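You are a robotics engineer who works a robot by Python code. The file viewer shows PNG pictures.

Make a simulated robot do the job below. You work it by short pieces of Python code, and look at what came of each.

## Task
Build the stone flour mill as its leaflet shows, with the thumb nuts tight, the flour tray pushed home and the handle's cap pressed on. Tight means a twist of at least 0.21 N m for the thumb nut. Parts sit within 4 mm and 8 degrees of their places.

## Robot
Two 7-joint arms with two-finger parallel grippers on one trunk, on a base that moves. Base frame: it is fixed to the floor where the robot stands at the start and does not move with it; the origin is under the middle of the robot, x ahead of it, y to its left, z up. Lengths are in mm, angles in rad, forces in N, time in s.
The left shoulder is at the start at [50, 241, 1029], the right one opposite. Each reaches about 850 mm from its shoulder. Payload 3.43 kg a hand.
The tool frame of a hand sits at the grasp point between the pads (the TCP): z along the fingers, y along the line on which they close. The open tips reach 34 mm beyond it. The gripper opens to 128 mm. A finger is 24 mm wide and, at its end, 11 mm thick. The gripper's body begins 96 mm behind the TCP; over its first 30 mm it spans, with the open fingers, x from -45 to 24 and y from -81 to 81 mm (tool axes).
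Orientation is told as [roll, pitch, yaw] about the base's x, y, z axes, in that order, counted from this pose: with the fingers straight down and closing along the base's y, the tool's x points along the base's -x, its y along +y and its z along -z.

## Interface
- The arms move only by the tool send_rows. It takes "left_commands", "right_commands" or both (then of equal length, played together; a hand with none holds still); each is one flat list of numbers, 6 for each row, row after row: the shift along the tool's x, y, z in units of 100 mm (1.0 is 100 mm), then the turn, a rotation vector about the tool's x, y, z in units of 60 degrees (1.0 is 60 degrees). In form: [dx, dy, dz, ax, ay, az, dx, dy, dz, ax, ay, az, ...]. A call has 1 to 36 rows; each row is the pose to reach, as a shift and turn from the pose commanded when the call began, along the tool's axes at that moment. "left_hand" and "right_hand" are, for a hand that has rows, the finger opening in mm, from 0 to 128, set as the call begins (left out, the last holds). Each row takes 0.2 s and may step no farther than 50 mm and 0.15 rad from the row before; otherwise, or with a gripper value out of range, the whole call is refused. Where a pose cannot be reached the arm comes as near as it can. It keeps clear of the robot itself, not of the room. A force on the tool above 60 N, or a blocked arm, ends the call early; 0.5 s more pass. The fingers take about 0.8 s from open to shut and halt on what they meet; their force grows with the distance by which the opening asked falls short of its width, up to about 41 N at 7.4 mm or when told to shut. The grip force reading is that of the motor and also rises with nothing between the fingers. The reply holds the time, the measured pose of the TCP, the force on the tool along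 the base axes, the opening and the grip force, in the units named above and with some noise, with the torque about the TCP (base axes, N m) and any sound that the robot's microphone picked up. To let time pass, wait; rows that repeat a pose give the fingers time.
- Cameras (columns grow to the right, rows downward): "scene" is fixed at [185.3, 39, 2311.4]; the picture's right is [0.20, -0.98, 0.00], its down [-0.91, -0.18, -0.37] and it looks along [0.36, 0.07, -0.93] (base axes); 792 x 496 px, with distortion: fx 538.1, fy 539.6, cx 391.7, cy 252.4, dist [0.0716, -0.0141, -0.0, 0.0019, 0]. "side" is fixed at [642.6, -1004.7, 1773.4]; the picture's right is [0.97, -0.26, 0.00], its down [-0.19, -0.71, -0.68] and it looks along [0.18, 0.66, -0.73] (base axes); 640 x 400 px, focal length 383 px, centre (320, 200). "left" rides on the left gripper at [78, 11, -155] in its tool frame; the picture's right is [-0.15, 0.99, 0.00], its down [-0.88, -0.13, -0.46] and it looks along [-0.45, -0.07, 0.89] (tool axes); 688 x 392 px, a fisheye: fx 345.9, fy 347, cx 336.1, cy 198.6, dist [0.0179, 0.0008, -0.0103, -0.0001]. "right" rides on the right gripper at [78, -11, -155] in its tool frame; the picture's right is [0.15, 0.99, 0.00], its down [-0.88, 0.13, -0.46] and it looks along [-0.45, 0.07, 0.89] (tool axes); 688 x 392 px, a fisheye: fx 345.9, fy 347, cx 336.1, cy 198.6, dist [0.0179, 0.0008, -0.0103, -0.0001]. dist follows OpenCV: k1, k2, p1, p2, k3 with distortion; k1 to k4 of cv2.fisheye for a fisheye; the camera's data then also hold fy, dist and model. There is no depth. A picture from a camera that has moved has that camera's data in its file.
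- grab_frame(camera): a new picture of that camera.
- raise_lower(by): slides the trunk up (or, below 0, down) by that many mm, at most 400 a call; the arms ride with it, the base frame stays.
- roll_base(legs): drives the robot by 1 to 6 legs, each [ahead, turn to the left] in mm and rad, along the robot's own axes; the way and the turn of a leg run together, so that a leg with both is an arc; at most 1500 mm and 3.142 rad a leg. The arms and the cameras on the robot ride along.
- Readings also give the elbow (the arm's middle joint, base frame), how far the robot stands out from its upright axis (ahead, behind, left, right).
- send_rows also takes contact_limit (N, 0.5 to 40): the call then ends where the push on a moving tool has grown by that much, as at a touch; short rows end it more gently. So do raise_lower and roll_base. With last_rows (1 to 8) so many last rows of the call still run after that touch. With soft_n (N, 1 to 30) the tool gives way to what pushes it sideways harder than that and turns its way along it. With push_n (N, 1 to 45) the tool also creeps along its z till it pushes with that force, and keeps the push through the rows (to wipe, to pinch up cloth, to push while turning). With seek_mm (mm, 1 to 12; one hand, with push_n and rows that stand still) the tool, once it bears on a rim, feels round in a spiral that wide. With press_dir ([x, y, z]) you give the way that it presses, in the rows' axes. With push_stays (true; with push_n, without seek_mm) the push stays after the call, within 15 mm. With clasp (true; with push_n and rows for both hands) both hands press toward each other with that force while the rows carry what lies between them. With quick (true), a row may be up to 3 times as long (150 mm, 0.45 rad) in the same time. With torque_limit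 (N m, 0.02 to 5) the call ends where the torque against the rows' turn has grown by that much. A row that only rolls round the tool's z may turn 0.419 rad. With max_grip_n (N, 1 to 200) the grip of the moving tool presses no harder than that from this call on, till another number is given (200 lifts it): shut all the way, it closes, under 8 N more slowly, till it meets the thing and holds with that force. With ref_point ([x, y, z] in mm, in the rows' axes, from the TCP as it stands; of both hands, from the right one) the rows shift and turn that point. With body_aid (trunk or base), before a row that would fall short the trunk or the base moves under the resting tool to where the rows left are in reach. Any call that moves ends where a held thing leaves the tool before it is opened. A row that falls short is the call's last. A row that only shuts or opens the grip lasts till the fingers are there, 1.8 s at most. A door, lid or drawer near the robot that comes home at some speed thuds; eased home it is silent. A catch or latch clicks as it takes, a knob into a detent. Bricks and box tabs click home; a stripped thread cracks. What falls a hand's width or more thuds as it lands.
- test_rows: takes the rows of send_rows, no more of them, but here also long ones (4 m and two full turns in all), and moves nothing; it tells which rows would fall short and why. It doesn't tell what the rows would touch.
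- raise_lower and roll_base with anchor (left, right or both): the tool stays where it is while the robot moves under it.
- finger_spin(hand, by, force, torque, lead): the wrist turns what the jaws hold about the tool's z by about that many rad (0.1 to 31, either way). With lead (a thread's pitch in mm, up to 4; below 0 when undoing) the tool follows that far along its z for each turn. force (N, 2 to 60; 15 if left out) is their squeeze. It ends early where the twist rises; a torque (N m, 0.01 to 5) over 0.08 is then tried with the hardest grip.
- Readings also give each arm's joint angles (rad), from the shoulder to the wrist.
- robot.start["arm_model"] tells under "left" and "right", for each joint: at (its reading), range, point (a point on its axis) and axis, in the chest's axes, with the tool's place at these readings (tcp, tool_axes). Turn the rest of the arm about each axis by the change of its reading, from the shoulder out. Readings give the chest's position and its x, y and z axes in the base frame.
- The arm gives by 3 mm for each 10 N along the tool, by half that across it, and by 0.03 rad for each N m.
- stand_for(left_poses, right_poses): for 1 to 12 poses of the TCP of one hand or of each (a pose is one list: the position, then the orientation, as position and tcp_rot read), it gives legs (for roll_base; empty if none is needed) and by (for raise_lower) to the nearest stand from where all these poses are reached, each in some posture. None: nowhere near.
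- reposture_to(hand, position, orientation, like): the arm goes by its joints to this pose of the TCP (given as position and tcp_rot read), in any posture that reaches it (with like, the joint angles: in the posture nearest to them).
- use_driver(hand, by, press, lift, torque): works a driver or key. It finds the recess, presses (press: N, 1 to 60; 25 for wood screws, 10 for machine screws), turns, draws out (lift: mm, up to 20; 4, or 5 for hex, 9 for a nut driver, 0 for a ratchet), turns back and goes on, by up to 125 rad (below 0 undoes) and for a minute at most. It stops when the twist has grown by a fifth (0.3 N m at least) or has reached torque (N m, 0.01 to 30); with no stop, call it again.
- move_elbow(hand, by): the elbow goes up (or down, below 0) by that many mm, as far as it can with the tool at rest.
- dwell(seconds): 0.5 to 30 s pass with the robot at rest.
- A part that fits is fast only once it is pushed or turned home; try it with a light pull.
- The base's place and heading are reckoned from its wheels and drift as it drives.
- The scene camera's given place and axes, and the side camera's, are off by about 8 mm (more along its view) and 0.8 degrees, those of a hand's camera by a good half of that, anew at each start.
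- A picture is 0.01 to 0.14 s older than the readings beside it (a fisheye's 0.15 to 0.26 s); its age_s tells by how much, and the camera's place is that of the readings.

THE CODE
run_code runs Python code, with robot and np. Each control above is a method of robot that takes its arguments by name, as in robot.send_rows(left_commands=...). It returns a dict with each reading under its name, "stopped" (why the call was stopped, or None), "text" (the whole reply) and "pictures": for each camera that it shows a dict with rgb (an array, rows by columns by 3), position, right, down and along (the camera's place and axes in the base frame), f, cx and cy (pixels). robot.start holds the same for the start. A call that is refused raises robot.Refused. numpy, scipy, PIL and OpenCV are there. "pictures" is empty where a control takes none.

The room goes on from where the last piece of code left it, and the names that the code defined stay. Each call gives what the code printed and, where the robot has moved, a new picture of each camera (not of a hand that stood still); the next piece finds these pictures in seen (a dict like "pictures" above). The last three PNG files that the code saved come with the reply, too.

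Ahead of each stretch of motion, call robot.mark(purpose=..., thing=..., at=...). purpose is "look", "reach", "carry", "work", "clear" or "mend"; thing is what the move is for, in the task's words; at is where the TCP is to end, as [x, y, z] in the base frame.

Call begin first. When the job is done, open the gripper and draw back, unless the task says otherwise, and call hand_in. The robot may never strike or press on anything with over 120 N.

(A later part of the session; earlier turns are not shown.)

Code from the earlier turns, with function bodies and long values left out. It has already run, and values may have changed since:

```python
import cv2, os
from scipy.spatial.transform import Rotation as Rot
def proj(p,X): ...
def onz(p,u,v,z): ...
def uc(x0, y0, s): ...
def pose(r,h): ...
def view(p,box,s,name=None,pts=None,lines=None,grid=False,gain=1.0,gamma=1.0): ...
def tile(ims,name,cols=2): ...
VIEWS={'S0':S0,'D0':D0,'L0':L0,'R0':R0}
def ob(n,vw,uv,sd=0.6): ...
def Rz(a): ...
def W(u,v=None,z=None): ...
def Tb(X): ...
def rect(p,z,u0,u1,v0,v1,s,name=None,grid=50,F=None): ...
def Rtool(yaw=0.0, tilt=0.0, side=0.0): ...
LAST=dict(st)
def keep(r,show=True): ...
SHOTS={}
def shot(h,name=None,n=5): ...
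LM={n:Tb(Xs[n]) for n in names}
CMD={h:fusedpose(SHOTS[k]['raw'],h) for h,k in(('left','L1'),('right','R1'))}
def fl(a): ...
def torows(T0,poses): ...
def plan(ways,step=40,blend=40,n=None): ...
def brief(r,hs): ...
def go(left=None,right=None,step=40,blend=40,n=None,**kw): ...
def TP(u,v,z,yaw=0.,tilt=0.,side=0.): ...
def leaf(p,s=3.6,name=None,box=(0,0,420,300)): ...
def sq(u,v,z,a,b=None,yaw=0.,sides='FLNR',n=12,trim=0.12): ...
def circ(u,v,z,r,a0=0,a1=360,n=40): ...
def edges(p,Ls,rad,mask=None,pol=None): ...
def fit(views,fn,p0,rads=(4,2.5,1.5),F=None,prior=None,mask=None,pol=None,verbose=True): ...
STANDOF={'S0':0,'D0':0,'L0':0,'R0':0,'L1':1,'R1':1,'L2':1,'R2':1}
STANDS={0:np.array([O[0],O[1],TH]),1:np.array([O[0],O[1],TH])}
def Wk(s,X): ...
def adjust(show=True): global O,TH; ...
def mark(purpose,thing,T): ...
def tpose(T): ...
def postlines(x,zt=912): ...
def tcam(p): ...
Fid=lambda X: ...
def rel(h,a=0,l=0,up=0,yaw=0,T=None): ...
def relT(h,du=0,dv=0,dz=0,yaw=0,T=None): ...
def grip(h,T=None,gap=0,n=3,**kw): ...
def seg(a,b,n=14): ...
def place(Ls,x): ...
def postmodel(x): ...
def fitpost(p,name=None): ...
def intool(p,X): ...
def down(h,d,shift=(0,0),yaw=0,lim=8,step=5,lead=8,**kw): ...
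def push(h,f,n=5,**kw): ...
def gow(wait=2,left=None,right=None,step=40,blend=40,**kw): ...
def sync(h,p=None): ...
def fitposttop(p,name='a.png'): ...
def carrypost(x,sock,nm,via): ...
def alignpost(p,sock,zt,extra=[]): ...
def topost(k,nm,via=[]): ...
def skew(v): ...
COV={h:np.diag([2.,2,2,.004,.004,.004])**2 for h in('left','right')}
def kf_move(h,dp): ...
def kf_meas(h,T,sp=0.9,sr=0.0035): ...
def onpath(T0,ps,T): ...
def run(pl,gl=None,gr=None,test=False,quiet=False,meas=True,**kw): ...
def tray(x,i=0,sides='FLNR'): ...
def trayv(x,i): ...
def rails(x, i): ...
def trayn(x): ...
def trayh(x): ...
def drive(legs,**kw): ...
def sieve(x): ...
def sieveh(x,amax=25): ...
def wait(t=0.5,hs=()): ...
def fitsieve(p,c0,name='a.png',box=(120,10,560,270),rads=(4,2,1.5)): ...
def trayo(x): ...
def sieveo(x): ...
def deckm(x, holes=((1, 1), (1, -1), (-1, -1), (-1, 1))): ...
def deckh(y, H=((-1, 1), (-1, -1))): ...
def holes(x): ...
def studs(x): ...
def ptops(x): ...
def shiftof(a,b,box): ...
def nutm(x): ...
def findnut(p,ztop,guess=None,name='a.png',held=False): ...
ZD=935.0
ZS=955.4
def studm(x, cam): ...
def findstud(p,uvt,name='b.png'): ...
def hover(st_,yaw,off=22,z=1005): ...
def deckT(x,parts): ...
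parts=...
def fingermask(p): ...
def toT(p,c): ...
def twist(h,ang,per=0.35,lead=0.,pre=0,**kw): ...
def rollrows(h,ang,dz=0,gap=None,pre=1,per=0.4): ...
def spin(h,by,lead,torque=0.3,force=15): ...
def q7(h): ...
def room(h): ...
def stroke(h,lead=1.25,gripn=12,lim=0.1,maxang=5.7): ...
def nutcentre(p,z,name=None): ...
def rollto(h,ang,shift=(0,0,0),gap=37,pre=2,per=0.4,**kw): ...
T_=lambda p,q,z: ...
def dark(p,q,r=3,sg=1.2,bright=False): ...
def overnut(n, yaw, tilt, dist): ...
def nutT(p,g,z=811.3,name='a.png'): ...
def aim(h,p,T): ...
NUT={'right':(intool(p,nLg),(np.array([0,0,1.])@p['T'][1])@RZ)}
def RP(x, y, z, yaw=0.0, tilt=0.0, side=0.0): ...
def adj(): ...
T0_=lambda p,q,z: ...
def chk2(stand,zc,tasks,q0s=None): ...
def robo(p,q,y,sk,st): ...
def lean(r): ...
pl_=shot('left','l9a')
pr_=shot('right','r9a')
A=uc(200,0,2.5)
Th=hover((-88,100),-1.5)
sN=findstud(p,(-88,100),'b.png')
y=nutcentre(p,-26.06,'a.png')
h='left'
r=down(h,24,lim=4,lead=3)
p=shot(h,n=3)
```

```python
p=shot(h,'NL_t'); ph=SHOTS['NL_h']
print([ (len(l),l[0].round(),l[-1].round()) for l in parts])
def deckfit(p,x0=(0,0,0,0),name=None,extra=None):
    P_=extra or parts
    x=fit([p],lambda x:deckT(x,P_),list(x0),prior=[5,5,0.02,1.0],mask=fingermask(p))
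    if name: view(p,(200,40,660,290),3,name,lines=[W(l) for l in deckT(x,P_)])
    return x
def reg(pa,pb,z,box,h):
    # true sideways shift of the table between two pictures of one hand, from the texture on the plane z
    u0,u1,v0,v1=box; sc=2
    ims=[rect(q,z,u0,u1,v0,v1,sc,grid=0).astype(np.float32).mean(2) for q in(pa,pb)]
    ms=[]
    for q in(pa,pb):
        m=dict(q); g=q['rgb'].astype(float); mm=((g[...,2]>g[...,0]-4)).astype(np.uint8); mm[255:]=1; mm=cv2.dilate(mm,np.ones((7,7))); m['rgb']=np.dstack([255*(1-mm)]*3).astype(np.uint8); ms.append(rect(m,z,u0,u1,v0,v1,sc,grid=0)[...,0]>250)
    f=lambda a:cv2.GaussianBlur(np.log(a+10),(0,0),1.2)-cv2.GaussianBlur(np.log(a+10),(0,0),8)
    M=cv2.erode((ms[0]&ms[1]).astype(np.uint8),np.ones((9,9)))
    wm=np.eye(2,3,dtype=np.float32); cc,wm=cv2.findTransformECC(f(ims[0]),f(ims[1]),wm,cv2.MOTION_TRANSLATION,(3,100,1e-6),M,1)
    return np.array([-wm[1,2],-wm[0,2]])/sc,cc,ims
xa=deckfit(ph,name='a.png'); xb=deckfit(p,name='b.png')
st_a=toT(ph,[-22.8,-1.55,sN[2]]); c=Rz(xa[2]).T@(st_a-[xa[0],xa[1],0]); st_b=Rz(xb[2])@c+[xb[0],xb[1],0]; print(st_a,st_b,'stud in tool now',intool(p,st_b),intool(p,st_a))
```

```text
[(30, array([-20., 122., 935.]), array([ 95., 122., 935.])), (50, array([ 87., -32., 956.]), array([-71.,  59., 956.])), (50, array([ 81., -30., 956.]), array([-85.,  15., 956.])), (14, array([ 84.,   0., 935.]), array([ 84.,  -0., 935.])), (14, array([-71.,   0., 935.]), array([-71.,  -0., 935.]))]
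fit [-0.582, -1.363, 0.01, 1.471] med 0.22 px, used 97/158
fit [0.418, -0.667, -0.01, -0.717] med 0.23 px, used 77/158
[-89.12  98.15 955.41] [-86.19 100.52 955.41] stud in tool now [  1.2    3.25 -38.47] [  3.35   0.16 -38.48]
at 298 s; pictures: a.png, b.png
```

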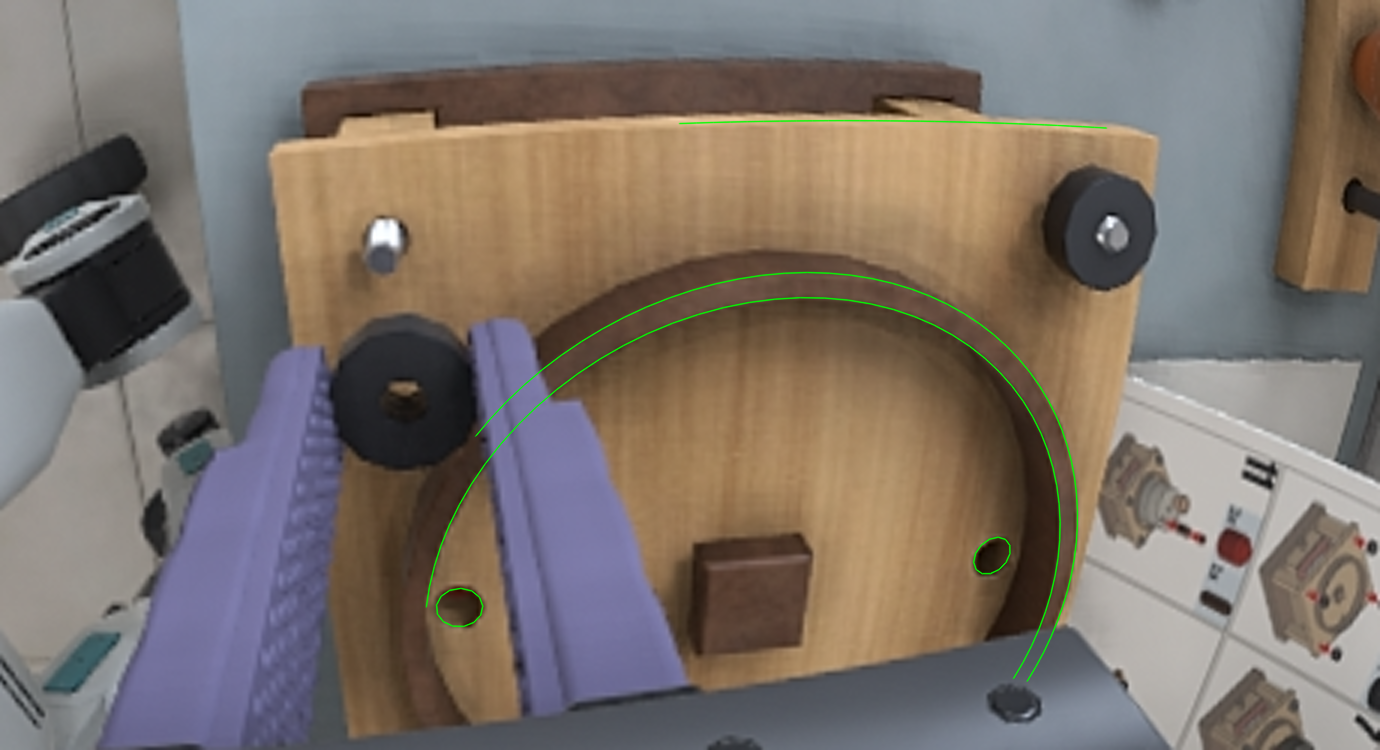

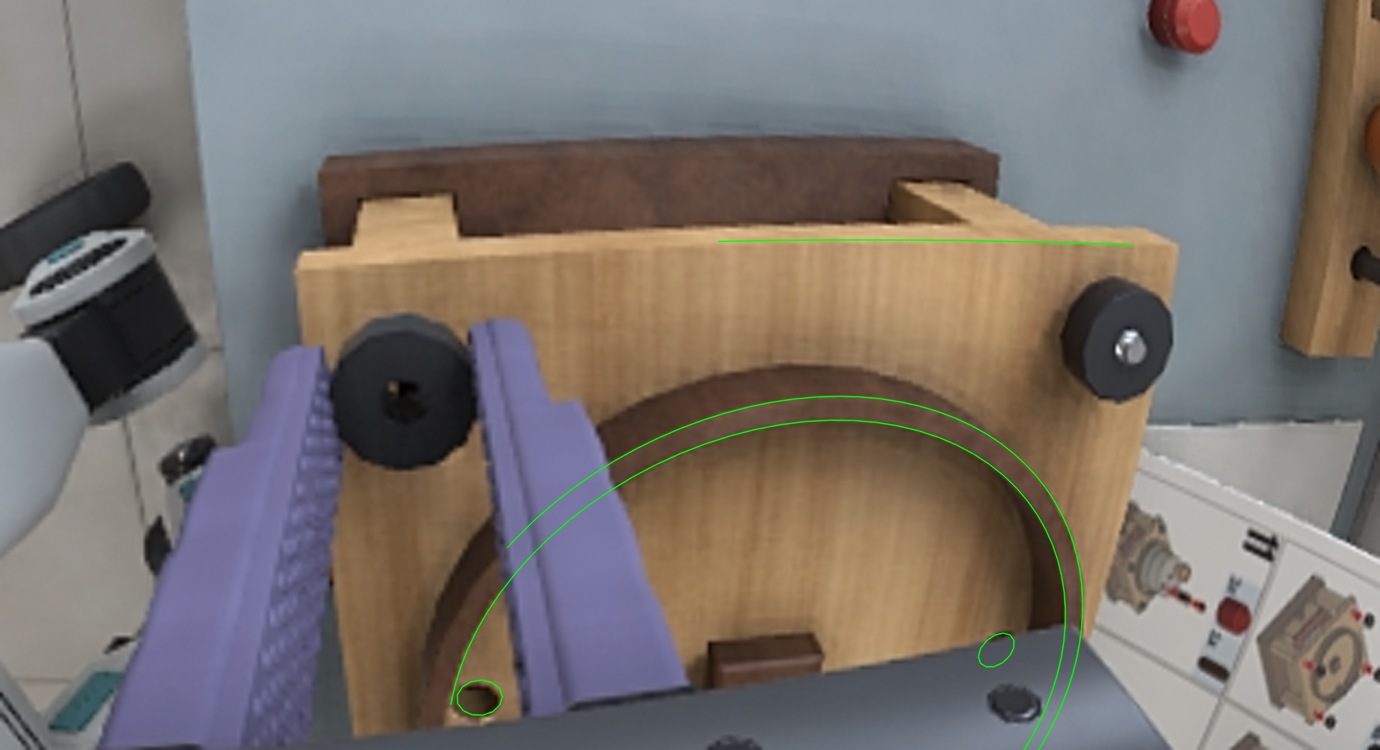

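```python
dl,cc,ims=reg(ph,p,ZD,(-115,20,50,121),h); print(dl,cc)
tile([np.dstack([cv2.resize(i,None,fx=3,fy=3,interpolation=cv2.INTER_CUBIC)]*3).clip(0,255).astype(np.uint8) for i in ims],'a.png')
out=[]
for q in(ph,p):
    # the deck's near edge and the flour hole
    x=fit([q],lambda x:[seg([-110+x[0],120,ZD],[-110+x[0],104,ZD],10),seg([-110+x[0],-10,ZD],[-110+x[0],25,ZD],10)]+circ(-77.5+x[0]+x[2],x[1],ZD,6.5,n=16),[0,0,0],prior=[5,5,2],mask=fingermask(q)); out.append(x)
tile([view(q,(270,70,400,290),4.5,gamma=0.8,pts=W(np.array([[-110,122,ZD],[-77.5,0,ZD]]))) for q in(ph,p)],'b.png')
print(tpose(ph['T']),tpose(ph['Tc']),tpose(ph['Tr'])); print(tpose(p['T']),tpose(p['Tc']),tpose(p['Tr']))
```

```text
[0.08 1.16] 0.803687252447288
fit [-2.974, -2.949, 2.11] med 0.11 px, used 26/36
fit [-2.585, 0.0, 0.0] med 0.27 px, used 9/36
[ -85.81   75.74 1004.48   -0.     -0.     -1.5 ] [ -85.16   75.32 1005.06   -0.     -0.     -1.5 ] [ -86.47   76.16 1003.9    -0.     -0.     -1.5 ]
[-89.45 101.4  993.9   -0.     0.    -1.5 ] [-88.56 101.95 993.69  -0.     0.    -1.49] [-90.34 100.86 994.1   -0.     0.    -1.5 ]
at 298 s; pictures: a.png, b.png
```

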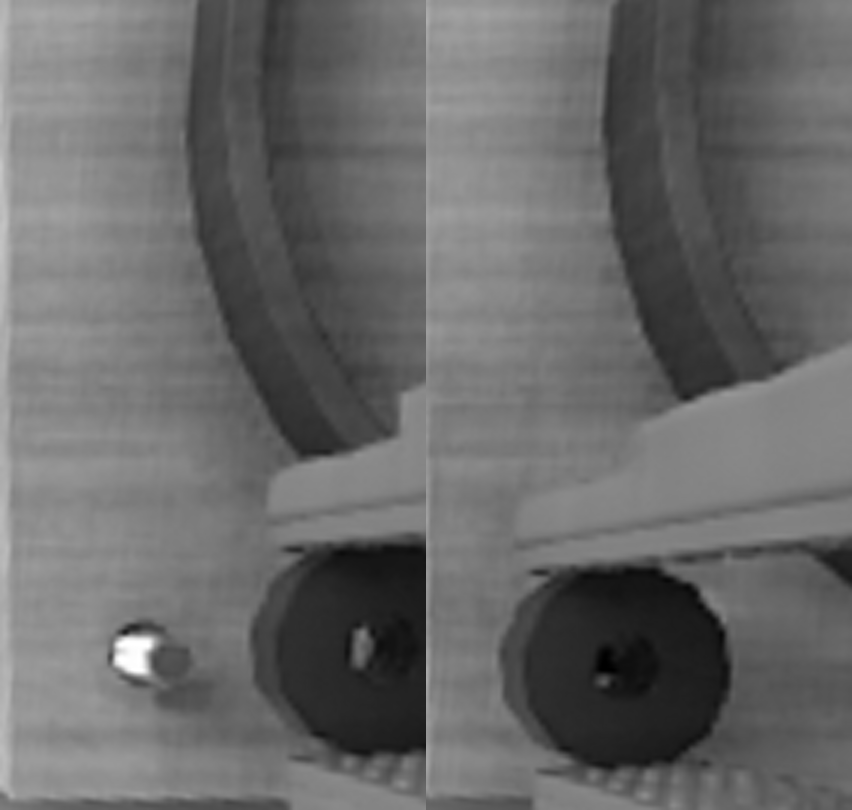

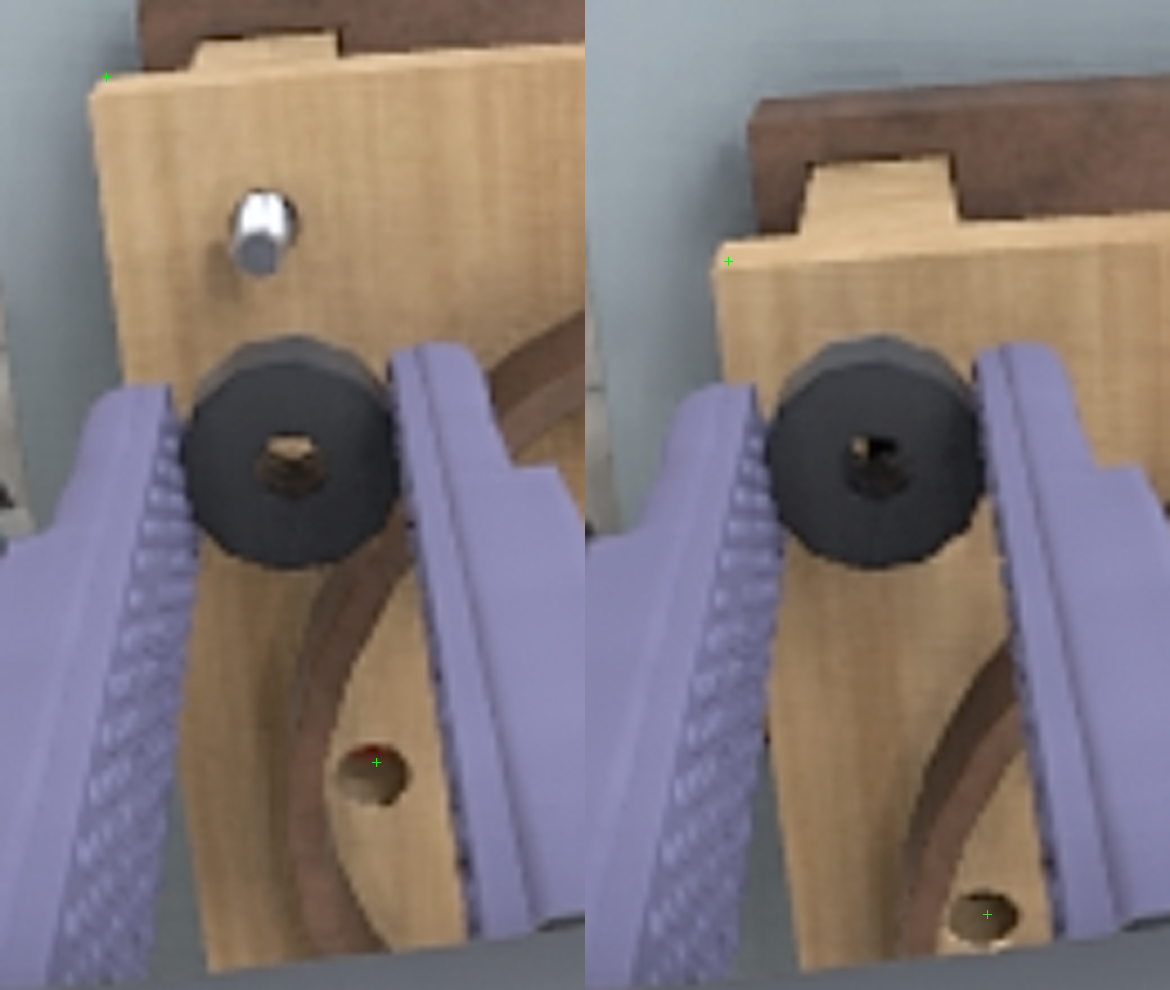

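```python
def twist2(h,ang,shift=(0,0),pre=4,per=0.35,**kw):
    n=int(np.ceil(abs(ang)/per)); T0=CMD[h]; s=Fid([shift[0],shift[1],0]); rows=[]
    for i in range(pre): rows+=fl(s/100*min(1,(i+1)/2))+[0,0,0]
    for i in range(1,n+1): rows+=fl(s/100)+[0,0,ang*i/n/(np.pi/3)]
    y0=pose(LAST,h); r=keep(robot.send_rows(**{h+'_commands':rows},**kw),False)
    p,R=pose(r,h); d=Rot.from_matrix(T0[1].T@R).as_rotvec()[2]; d=ang if not r['stopped'] else (d if abs(ang)<2.5 or abs(d)<0.2 else d%(2*np.pi*np.sign(ang)))
    q=T0[0]+T0[1]@s; F=r[h+'_contact_force'][2]; CMD[h]=(np.array([q[0],q[1],p[2]-0.55*max(F,0)]),T0[1]@Rz(d)); COV[h][2,2]+=1; brief(r,[h]); print(' turned',d,'sank',y0[0][2]-p[2]); return r
mark('work','thumb nut on near-left stud',TP(-88,100,976.5))
r=twist2(h,5.2,(1.3,1.0),pre=4,push_n=5,torque_limit=0.15)
p=shot(h,n=3); view(p,(270,110,400,230),6,'a.png',gamma=0.7); print(tpose(p['T']),tpose(CMD[h]))
```

```text
t=302.4 stopped=None
 l T[-88.9  99.4 979.9] err[-0.4  0.7  2.4] rot[ -0. -10.  -4.] F[1.7 0.  4.3] M[0.01 0.04 0.01] gap 28.3 grip 40.8 q[ 1.68  0.88 -1.55  2.11 -1.46  1.62 -2.67]
 left joints allow a turn about the tool's z of: [0.349, -5.934] | stops so far: 3
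 turned 5.2 sank 14.200000000000045
[-88.41 100.07 979.99   0.    -0.01  -0.42] [-88.5   98.68 977.53  -0.     0.    -0.42]
at 302 s; pictures: scene, left, side, a.png
```

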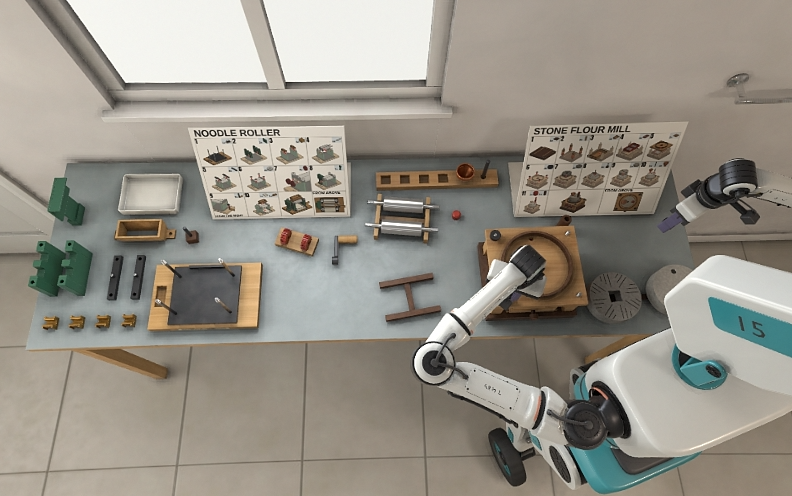

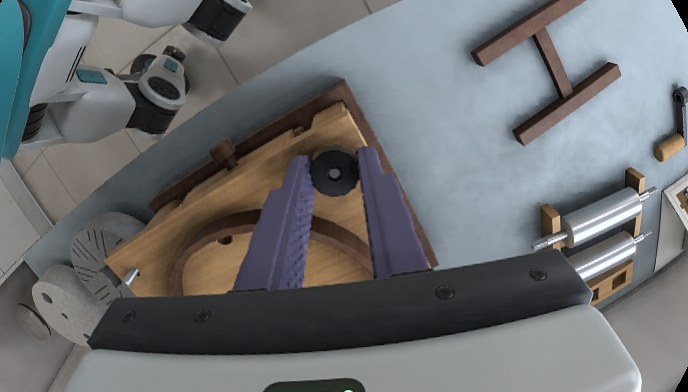

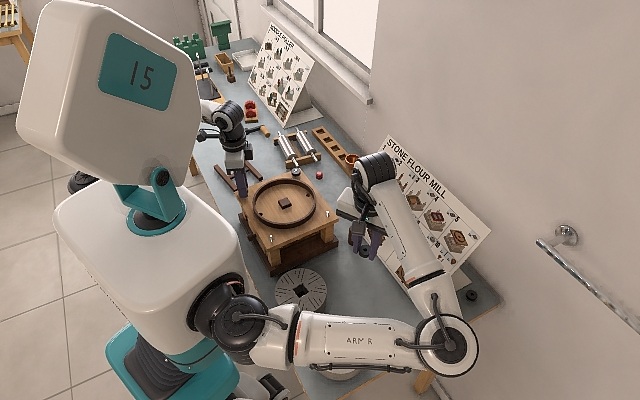

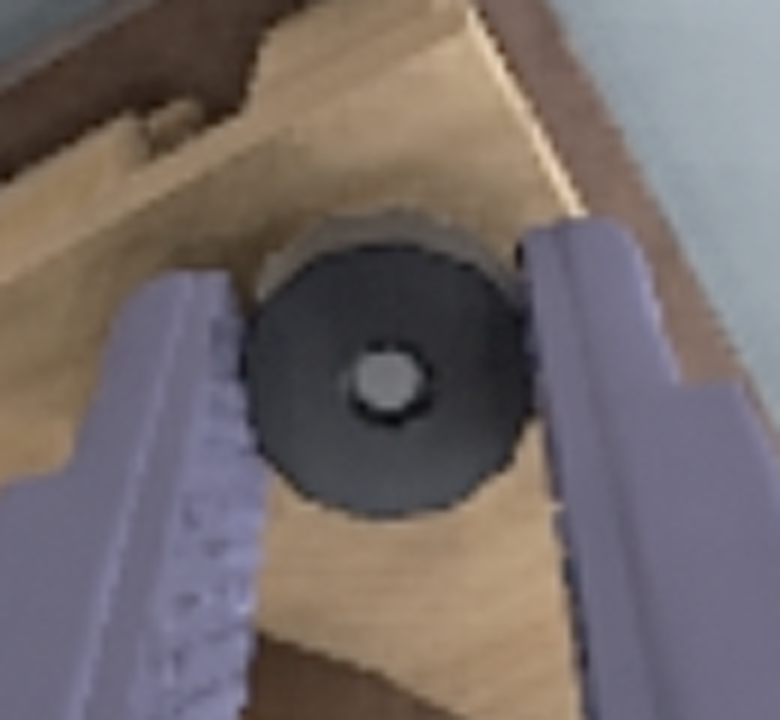

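```python
def rundown(h,dz=0,maxn=6,first=None):
    tot=0
    for i in range(maxn):
        cw,back=room(h); need=min(5.7-cw,back)
        if i==0 and first is not None: first(need)
        elif need>0.3: rollrows(h,-need,dz=dz if i==0 else 0,gap=37,pre=2)
        keep(robot.send_rows(**{h+'_commands':[0.]*6,h+'_hand':0},max_grip_n=12),False)
        r=twist(h,min(room(h)[0],5.7),per=0.38,lead=1.25,torque_limit=0.1)
        if r['stopped']: break
    return r
r=rundown('left',dz=2.4,maxn=4)
p=shot(h,n=3); view(p,(270,110,400,230),6,'a.png',gamma=0.7); print(tpose(p['T']),tpose(CMD[h]),q7(h))
```

```text
t=306.3 stopped=None
 l T[-90.   99.5 981.2] err[-1.5  0.8  1.3] rot[ 3. -5.  5.] F[-0.9 -0.5 -0.3] M[0.02 0.   0.03] gap 37.2 grip 0.1 q[ 1.89  0.86 -1.79  2.11 -1.38  1.49  2.84]
 left joints allow a turn about the tool's z of: [5.76, -0.175] | stops so far: 3
t=311.1 stopped=None
 l T[-88.6 100.3 978.3] err[ 0.1  1.5 -1.4] rot[-1. -3. -2.] F[-0.2 -0.4 -0.1] M[-0.01 -0.04  0.06] gap 29.2 grip 10.9 q[ 1.69  0.88 -1.56  2.1  -1.45  1.61 -2.83]
 left joints allow a turn about the tool's z of: [0.175, -5.76] | stops so far: 3
 turned 5.681 sank 2.800000000000068
t=315.3 stopped=None
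 l T[-89.8 100.  979.3] err[-1.   1.1 -0.4] rot[ 0. -3.  3.] F[ 0.   0.  -0.4] M[ 0.01 -0.   -0.02] gap 37.1 grip 0.0 q[ 1.88  0.87 -1.78  2.11 -1.39  1.49  2.84]
 left joints allow a turn about the tool's z of: [5.76, -0.175] | stops so far: 3
t=320.1 stopped=None
 l T[-89.5 100.5 979. ] err[-0.6  1.5  0.6] rot[ 0. -1. -6.] F[ 3.5  0.5 -0.4] M[ 0.02 -0.15  0.02] gap 29.1 grip 11.5 q[ 1.7   0.88 -1.57  2.1  -1.45  1.61 -2.84]
 left joints allow a turn about the tool's z of: [0.175, -5.76] | stops so far: 3
 turned 5.6899999999999995 sank 0.2999999999999545
t=324.4 stopped=None
 l T[-89.8 100.2 979.5] err[-0.9  1.2  1.1] rot[ 4. -5.  3.] F[-0.9 -0.2  0.1] M[-0.03 -0.03 -0.02] gap 37.0 grip 0.1 q[ 1.89  0.86 -1.79  2.11 -1.39  1.49  2.84]
 left joints allow a turn about the tool's z of: [5.76, -0.175] | stops so far: 3
t=329.0 stopped=None
 l T[-88.9  99.6 977.8] err[0.1 0.4 0.2] rot[-4.  0. -5.] F[3.  0.5 0.8] M[ 0.07 -0.12  0.01] gap 28.9 grip 11.0 q[ 1.69  0.88 -1.56  2.1  -1.46  1.61 -2.84]
 left joints allow a turn about the tool's z of: [0.175, -5.76] | stops so far: 3
 turned 5.695 sank 1.5
t=333.5 stopped=None
 l T[-89.6 100.2 977.3] err[-0.6  1.  -0.3] rot[-2. -1.  2.] F[-0.6  0.1 -0.8] M[ 0.03 -0.01  0.  ] gap 36.8 grip 0.1 q[ 1.87  0.87 -1.78  2.11 -1.39  1.49  2.84]
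 left joints allow a turn about the tool's z of: [5.76, -0.175] | stops so far: 3
t=338.3 stopped=stopped in row 15 (left hand): the torque grew by the amount asked; the commanded pose is now the measured one
 l T[-88.5  99.6 975.8] err[ 0.6  0.3 -0.6] rot[ 2. -2.  0.] F[1.1 0.1 0.2] M[ 0.01 -0.   -0.1 ] gap 28.6 grip 11.0 q[ 1.7   0.88 -1.57  2.1  -1.45  1.61 -2.73]
 left joints allow a turn about the tool's z of: [0.175, -5.76] | stops so far: 3 | stopped in row 15 (left hand): the torque grew by the amount asked; the commanded pose is now the measured one
 turned 5.582182026478694 sank 1.900000000000091
[-88.4   99.82 975.61  -0.    -0.    -0.47] [-89.1   99.31 976.43  -0.    -0.    -0.48] -2.73
at 338 s; pictures: scene, left, side, a.png
```

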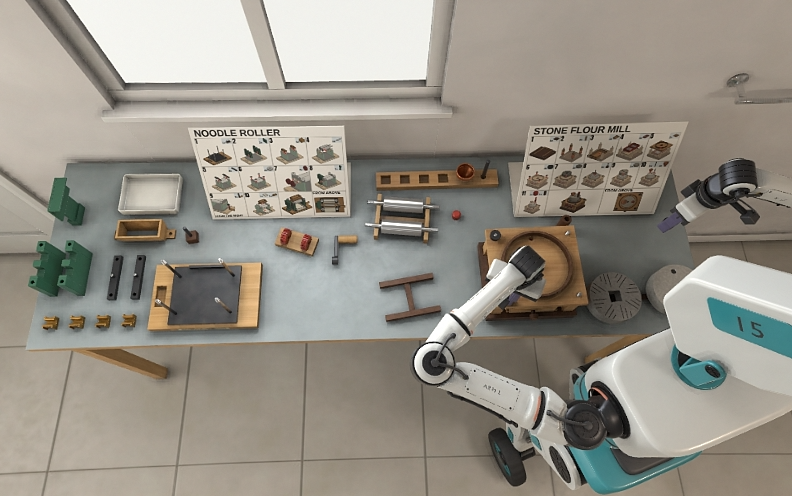

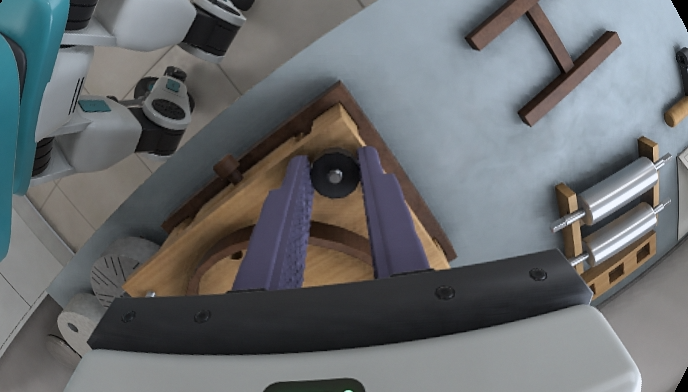

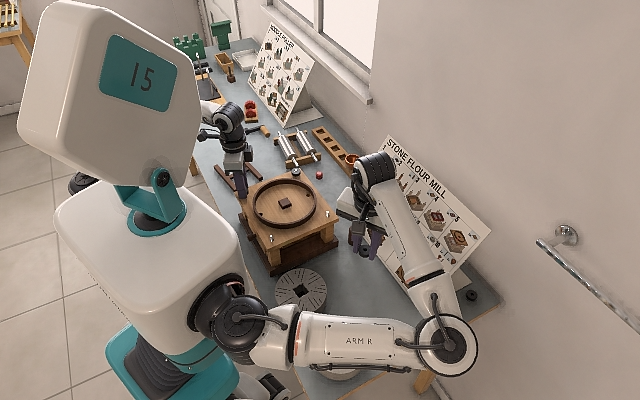

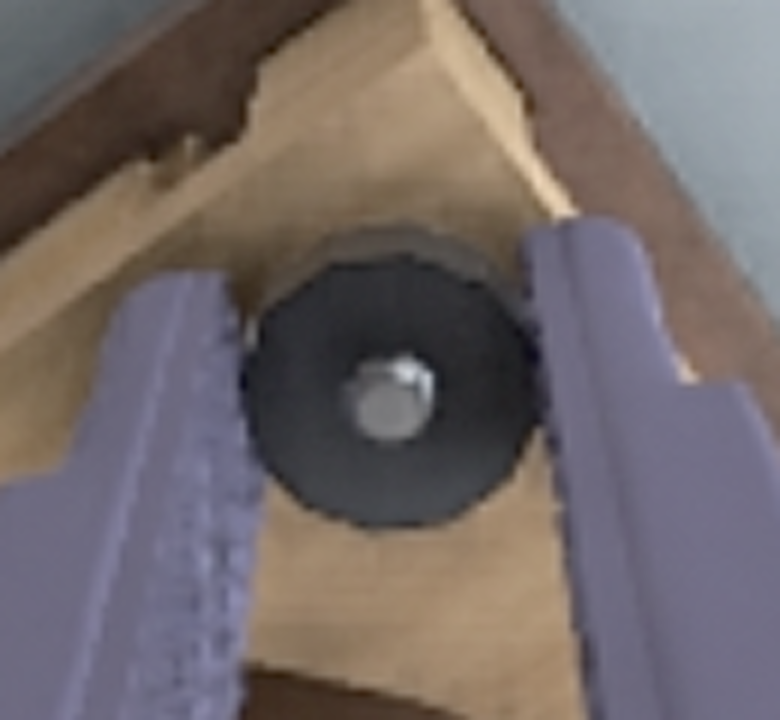

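```python
r=rollto(h,-2.0,(0.8,0,0),max_grip_n=200)
r=spin(h,3.0,1.25,torque=0.3); print(r['text'])
p=shot(h,n=3); view(p,(270,110,400,230),6,'a.png',gamma=0.7); print(tpose(p['T']),tpose(CMD[h]),q7(h))
```

```text
t=340.6 stopped=None
 l T[-88.1  99.4 975.8] err[ 0.3  0.5 -0.6] rot[-1. -1.  0.] F[ 0.1  0.5 -0.2] M[-0.01 -0.01  0.  ] gap 36.7 grip 0.1 q[ 1.77  0.87 -1.65  2.1  -1.42  1.57 -0.74]
 left joints allow a turn about the tool's z of: [2.269, -3.665] | stops so far: 3
t=364.3 stopped=the twist at the wrist rose to the torque asked for
 l T[-88.7  98.9 977.4] err[0. 0. 0.] rot[0. 0. 0.] F[-0.2  0.4 -0.1] M[-0.02  0.03  0.01] gap 44.3 grip 0.2 q[ 1.61  0.87 -1.47  2.1  -1.48  1.67 -0.59]
 stops so far: 3 | fingers rolled: 1.937 | strokes: 4 | stopped: the twist at the wrist rose to the torque asked for
time: 364.3
left_position: [644.0, -167.1, 977.4]
left_tcp_rot: [0.003, 0.003, 1.958]
left_contact_force: [-0.3, 0.3, -0.1]
left_mean force: [-0.09, 0.2, 0.05]
left_torque: [-0.03, 0.02, 0.01]
left_finger_gap: 44.3
left_grip_force: 0.2
left_joint angles: [1.614, 0.873, -1.47, 2.1, -1.475, 1.67, -0.586]
left_elbow: [386.3, -15.5, 1180.8]
right_position: [904.1, -520.7, 1075.2]
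right_tcp_rot: [0.001, -0.062, 0.84]
right_contact_force: [0.1, -0.2, -0.4]
right_mean force: [0.06, -0.03, -0.27]
right_torque: [-0.03, 0.02, -0.04]
right_finger_gap: 28.2
right_grip_force: 41.4
right_joint angles: [1.709, 1.021, -1.236, 2.07, -1.328, 1.888, -2.248]
right_elbow: [927.6, -810.9, 1198.1]
trunk travel left (down, up): [-341.0, 61.0]
robot x, y, heading: [450.3, -546.4, 0.634]
stands out: [451.0, 280.0, 527.0, 562.0]
chest position: [449.8, -546.5, 1169.8]
chest axes: [[0.8041, 0.5944, 0.0], [-0.5944, 0.8041, 0.0], [0.0, 0.0, 1.0]]
stops so far: 3
fingers rolled: 1.937
strokes: 4
stopped: the twist at the wrist rose to the torque asked for
[-88.71  99.49 976.75   0.     0.     1.66] [-88.74  98.91 977.4    0.     0.     1.66] -0.586
at 364 s; pictures: scene, left, side, a.png
```

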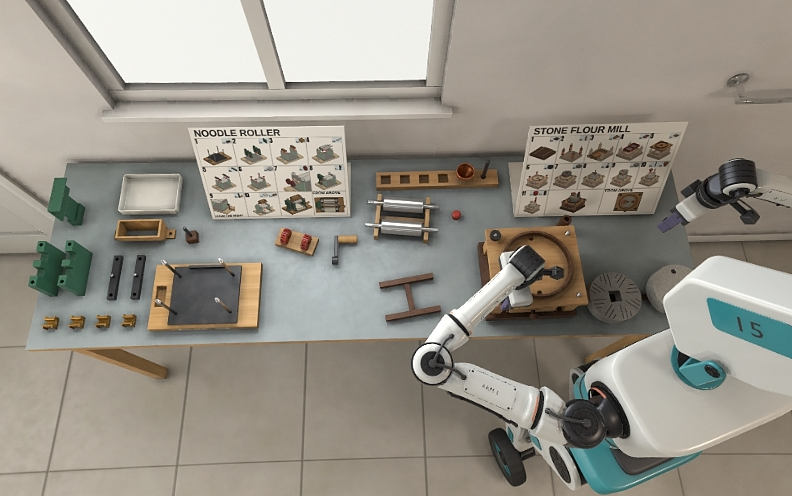

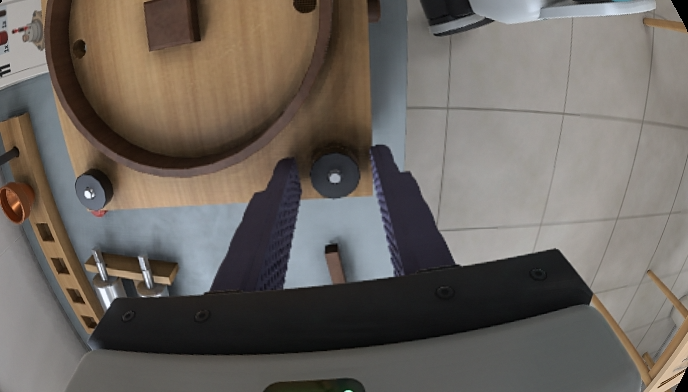

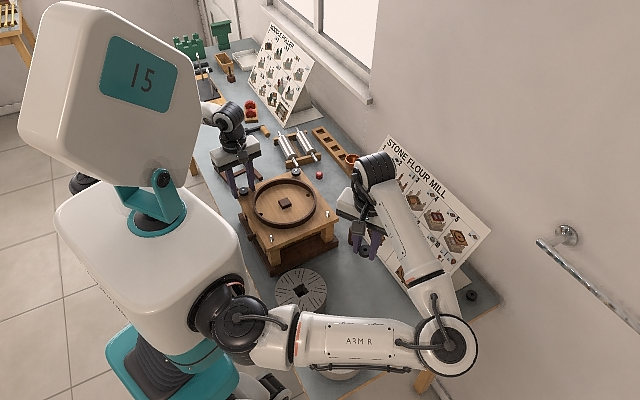

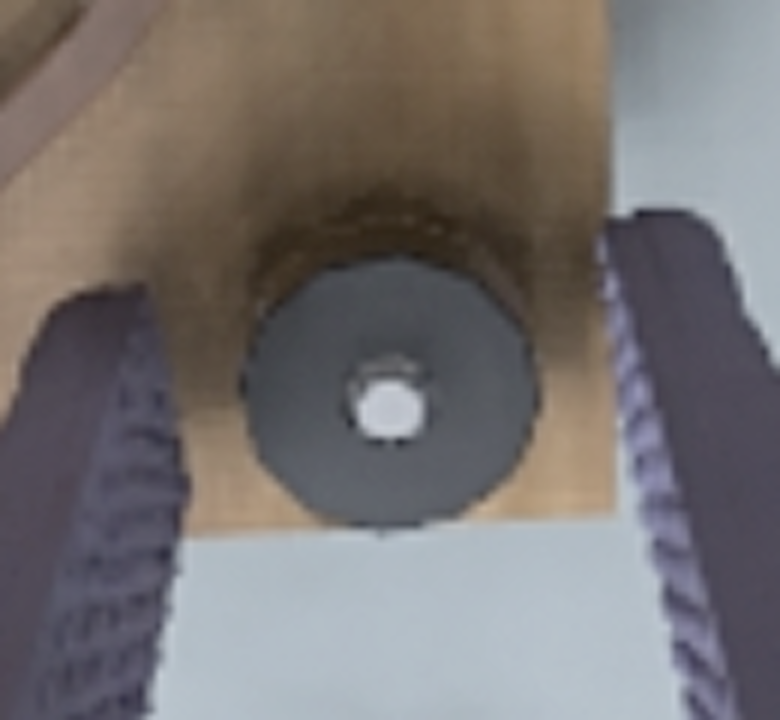

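```python
def nutpose(h,u,v,z,yaw,tilt):  # pose that puts the held nut's top centre at (u,v,z)
    R=Rtool(yaw,tilt); return (W(u,v,z)-R@Fid(NUT[h][0]),R)
def go_ok(left=None,right=None,step=40,blend=40,pre=0,**kw):
    pl=plan({h:w for h,w in(('left',left),('right',right)) if w is not None},step,blend)
    pl={h:[CMD[h]]*pre+ps for h,ps in pl.items()}
    t=robot.test_rows(**{h+'_commands':torows(CMD[h],ps[:36]) for h,ps in pl.items()})['text']
    if 'every row is in reach' not in t: print('NOT RUN:',t); return {'stopped':'test'}
    return run(pl,**kw)
yw=1.55; Th=nutpose('right',-88+23*np.cos(yw),-100+23*np.sin(yw),979,yw,0.06)
Tl=RP(340,310,1085,0.6)
mark('carry','thumb nut to near-right stud',TP(-88,-100,981))
r=go_ok(left=[relT('left',dz=60),Tl],right=[relT('right',dz=50,T=Th),Th],step=28,blend=40)
h='right'; wait(0.5,['left','right']); p=shot(h,'NR_h')
def studT(p,g,name='b.png'):
    cam=Tb(p['position']); F=W
    x=fit(p,lambda x:studm([x[0],x[1],ZS,x[2]],cam),[g[0],g[1],4],rads=(4,2,1.2),prior=[5,5,0.3])
    uv=proj(p,W(x[0],x[1],ZS))[0]
    tile([view(p,(uv[0]-25,uv[1]-30,uv[0]+25,uv[1]+30),12,lines=l,gamma=0.8) for l in(None,[W(l) for l in studm([x[0],x[1],ZS,x[2]],cam)])],name); print('box',np.round([uv[0]-25,uv[1]-30])); return np.array([x[0],x[1],ZS])
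sN=studT(p,(-88,-100)); nt=toT(p,NUT[h][0]); print('stud',sN,'nut',nt,tpose(p['T']))
view(p,(290,120,390,220),7,'a.png',gamma=0.6,lines=[W(l) for l in circ(*nt,14.5)+circ(*nt,4.3)])
```

```text
t=368.0 stopped=None
 l T[-167.3  197.3 1083.8] err[-0.5 -0.4 -1.2] rot[-1. -2. -3.] F[ 0.5 -0.4  0.3] M[-0.01  0.    0.01] gap 44.3 grip 0.1 q[ 1.77  1.23 -1.25  2.12 -1.23  1.96 -1.58]
 r T[ -87.2  -83.  1004.1] err[ 0.3 -1.9 -0.8] rot[-3. -3. -3.] F[ 0.2  0.2 -0.1] M[-0.01 -0.02 -0.02] gap 28.2 grip 41.0 q[ 1.66  0.22 -1.42  1.97 -1.46  1.64 -2.58]
 left joints allow a turn about the tool's z of: [1.396, -4.538] | right joints allow a turn about the tool's z of: [6.283, -0.349] | stops so far: 3
fit [-87.934, -100.636, 4.535] med 0.11 px, used 24/36
box [318.  95.]
stud [ -87.93 -100.64  955.4 ] nut [-87.7  -77.69 977.61] [ -87.68  -81.75 1003.49   -0.     -0.06    1.55]
at 368 s; pictures: scene, right, left, side, b.png, a.png
```

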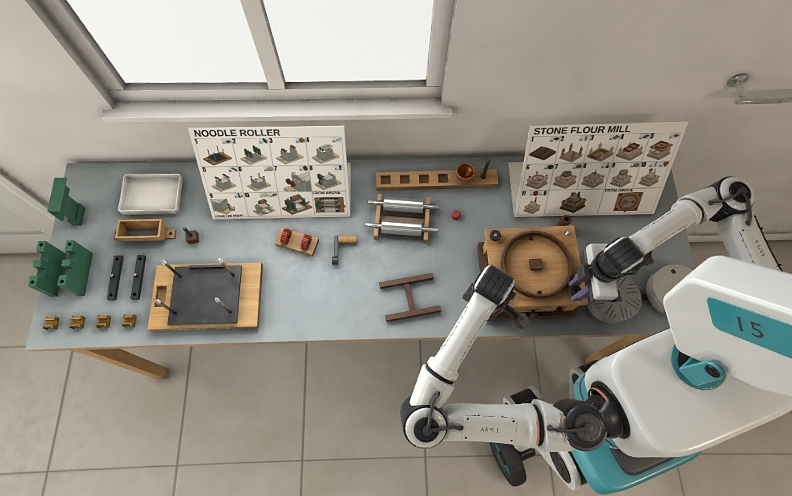

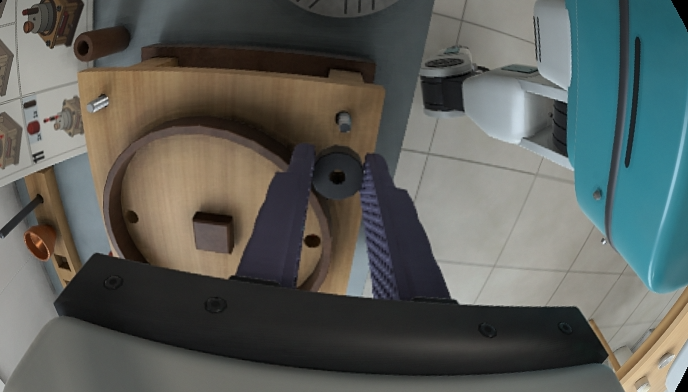

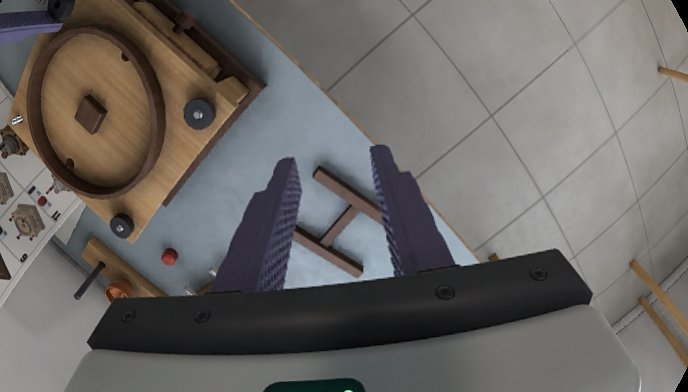

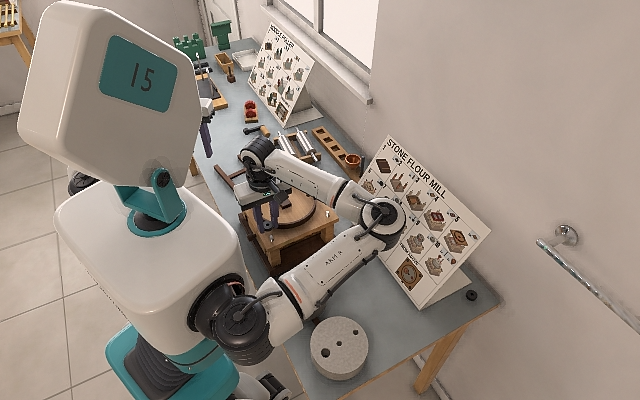

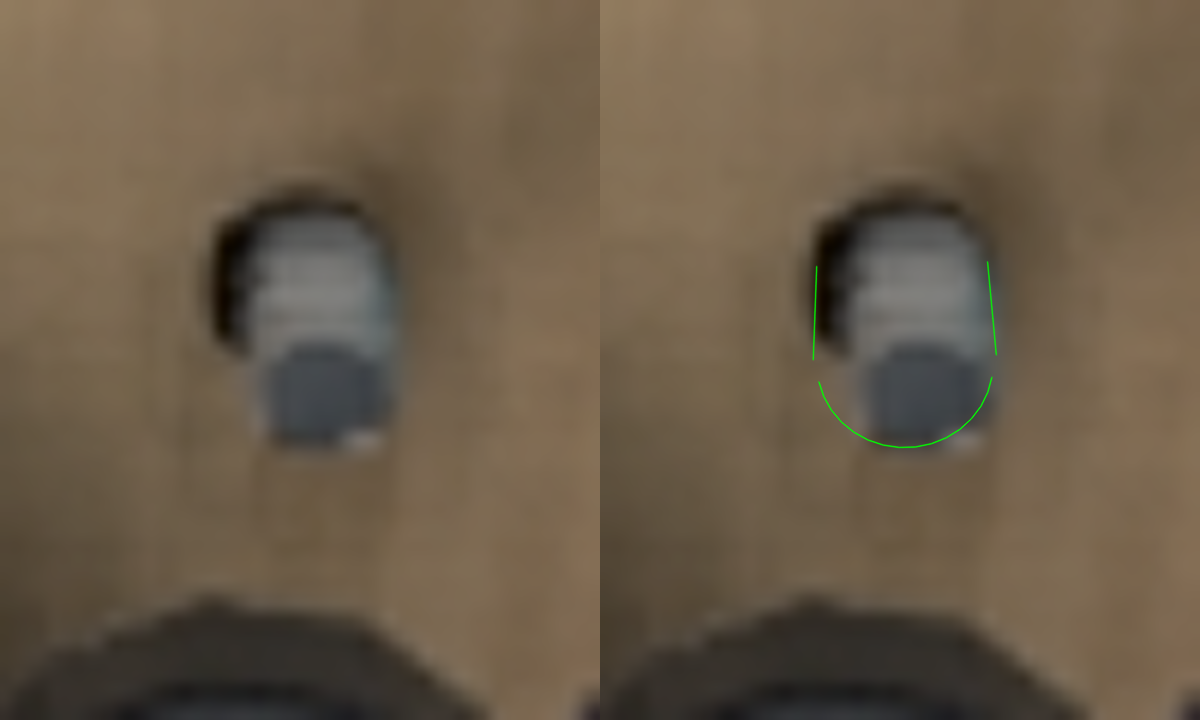

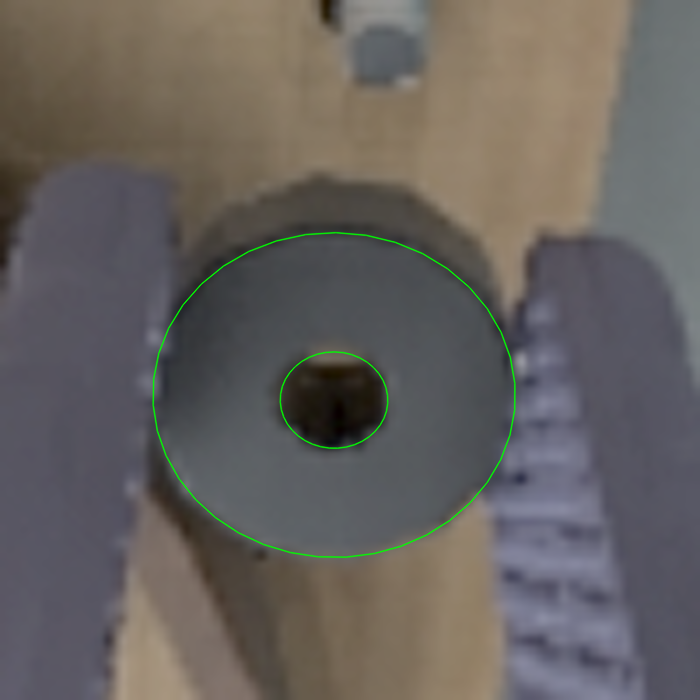

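```python
sN=Tb(onz(p,*uc(318,95,12)(326,393),ZS)); dl=sN-nt; print(sN,dl)
r=go(right=[relT(h,dl[0],dl[1],-3)],step=12)
r=down(h,24,lim=4,lead=3)
p=shot(h,'NR_t',n=4); print(tpose(p['T']),'nut',toT(p,NUT[h][0])); view(p,(270,110,400,230),6,'a.png',gamma=0.7)
```

```text
[-89.14 -99.57 955.4 ] [ -1.44 -21.87 -22.21]
t=369.3 stopped=None
 r T[ -88.4 -102.1  999.5] err[ 0.4  1.9 -1.5] rot[ 1. -0. -1.] F[ 0.7 -0.1  0.2] M[-0.   -0.01  0.  ] gap 28.2 grip 41.3 q[ 1.65  0.28 -1.42  2.05 -1.45  1.64 -2.57]
 right joints allow a turn about the tool's z of: [6.283, -0.349] | stops so far: 3
t=371.3 stopped=stopped in row 7 (right hand): the force on the tool changed by as much as was asked; the commanded pose now lies on the row's line, as far along as the tool got
 r T[ -88.6 -103.9  979.7] err[-0.  -0.5  0. ] rot[-1.  1. -1.] F[0.3 0.4 0.7] M[-0.    0.03  0.02] gap 28.2 grip 41.4 q[ 1.62  0.28 -1.46  2.06 -1.5   1.61 -2.56]
 right joints allow a turn about the tool's z of: [5.585, -0.349] | stops so far: 3 | stopped in row 7 (right hand): the force on the tool changed by as much as was asked; the commanded pose now lies on the row's line, as far along as the tool got
[ -89.04 -103.2   979.92   -0.     -0.06    1.55] nut [-89.09 -99.16 954.04]
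at 371 s; pictures: scene, right, side, a.png
```

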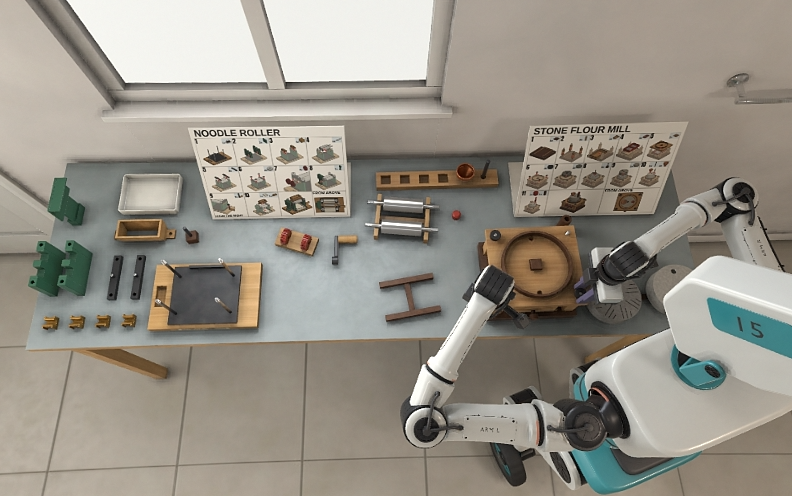

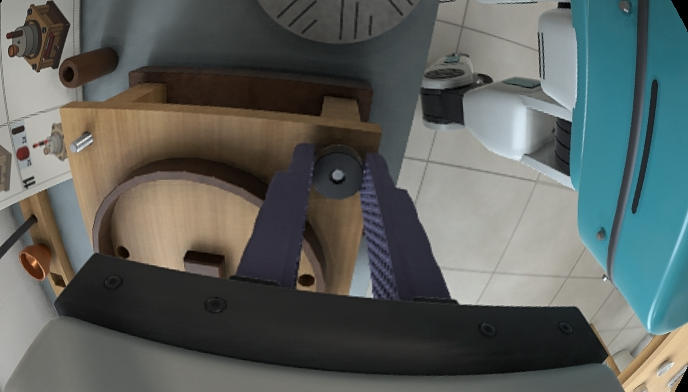

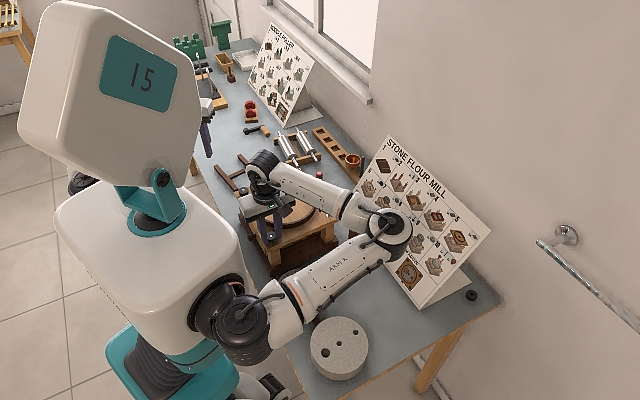

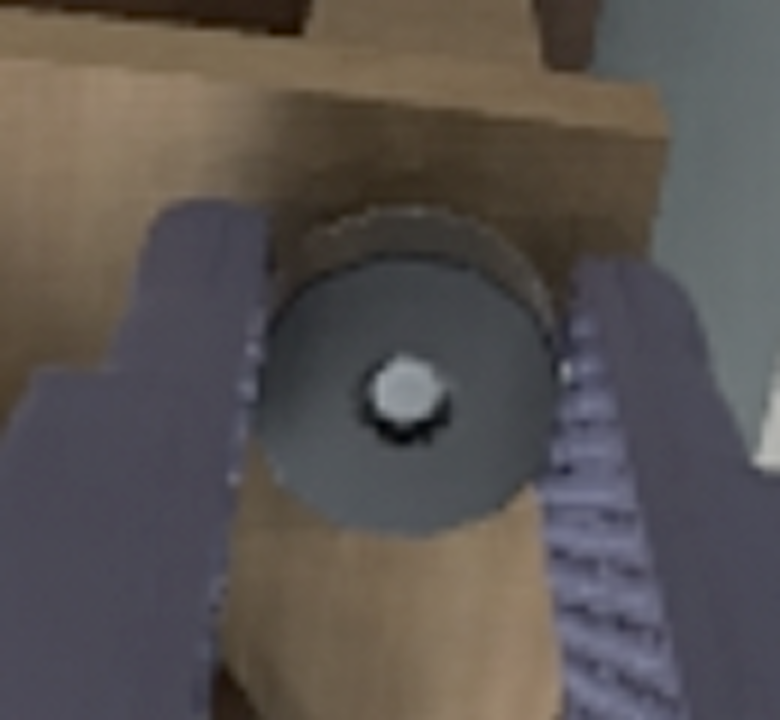

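```python
mark('work','thumb nut on near-right stud',TP(-89,-99.4,976))
nt=toT(p,NUT[h][0]); Tu=aim(h,p,TP(nt[0],nt[1]-0.2,980.0,1.72))
r=run({h:[CMD[h]]+plan({h:[Tu]},n=3)[h]},gr=37)
keep(robot.send_rows(right_commands=[0.]*6,right_hand=0,max_grip_n=12),False)
r=twist2(h,min(room(h)[0],5.6),pre=1,per=0.38,push_n=4,torque_limit=0.1)
p=shot(h,n=3); print(tpose(p['T']),tpose(CMD[h])); view(p,(270,110,400,230),6,'a.png',gamma=0.7); print(nutcentre(p,-26.0,'b.png'))
```

```text
t=372.8 stopped=None
 r T[ -88.9 -100.   979.1] err[-0.2 -0.4 -0.7] rot[ 1. -0.  1.] F[ 0.4 -0.2 -0.7] M[0. 0. 0.] gap 37.1 grip 0.1 q[ 1.62  0.24 -1.46  2.   -1.48  1.66 -2.75]
 right joints allow a turn about the tool's z of: [6.283, -0.175] | stops so far: 3
t=378.0 stopped=None
 r T[-89.6 -98.6 978.4] err[-0.9  1.1  2.7] rot[-2. -0. -4.] F[-1.1  0.5  4.9] M[-0.07 -0.01  0.03] gap 29.2 grip 10.5 q[ 1.83  0.24 -1.66  2.   -1.35  1.45  2.82]
 right joints allow a turn about the tool's z of: [0.175, -5.76] | stops so far: 3
 turned 5.6 sank 0.7000000000000455
[-89.39 -98.72 978.46  -0.    -0.     2.4 ] [-88.69 -99.66 975.7   -0.    -0.     2.41]
[ 0.31  0.15 14.93]
at 378 s; pictures: scene, right, side, a.png, b.png
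```

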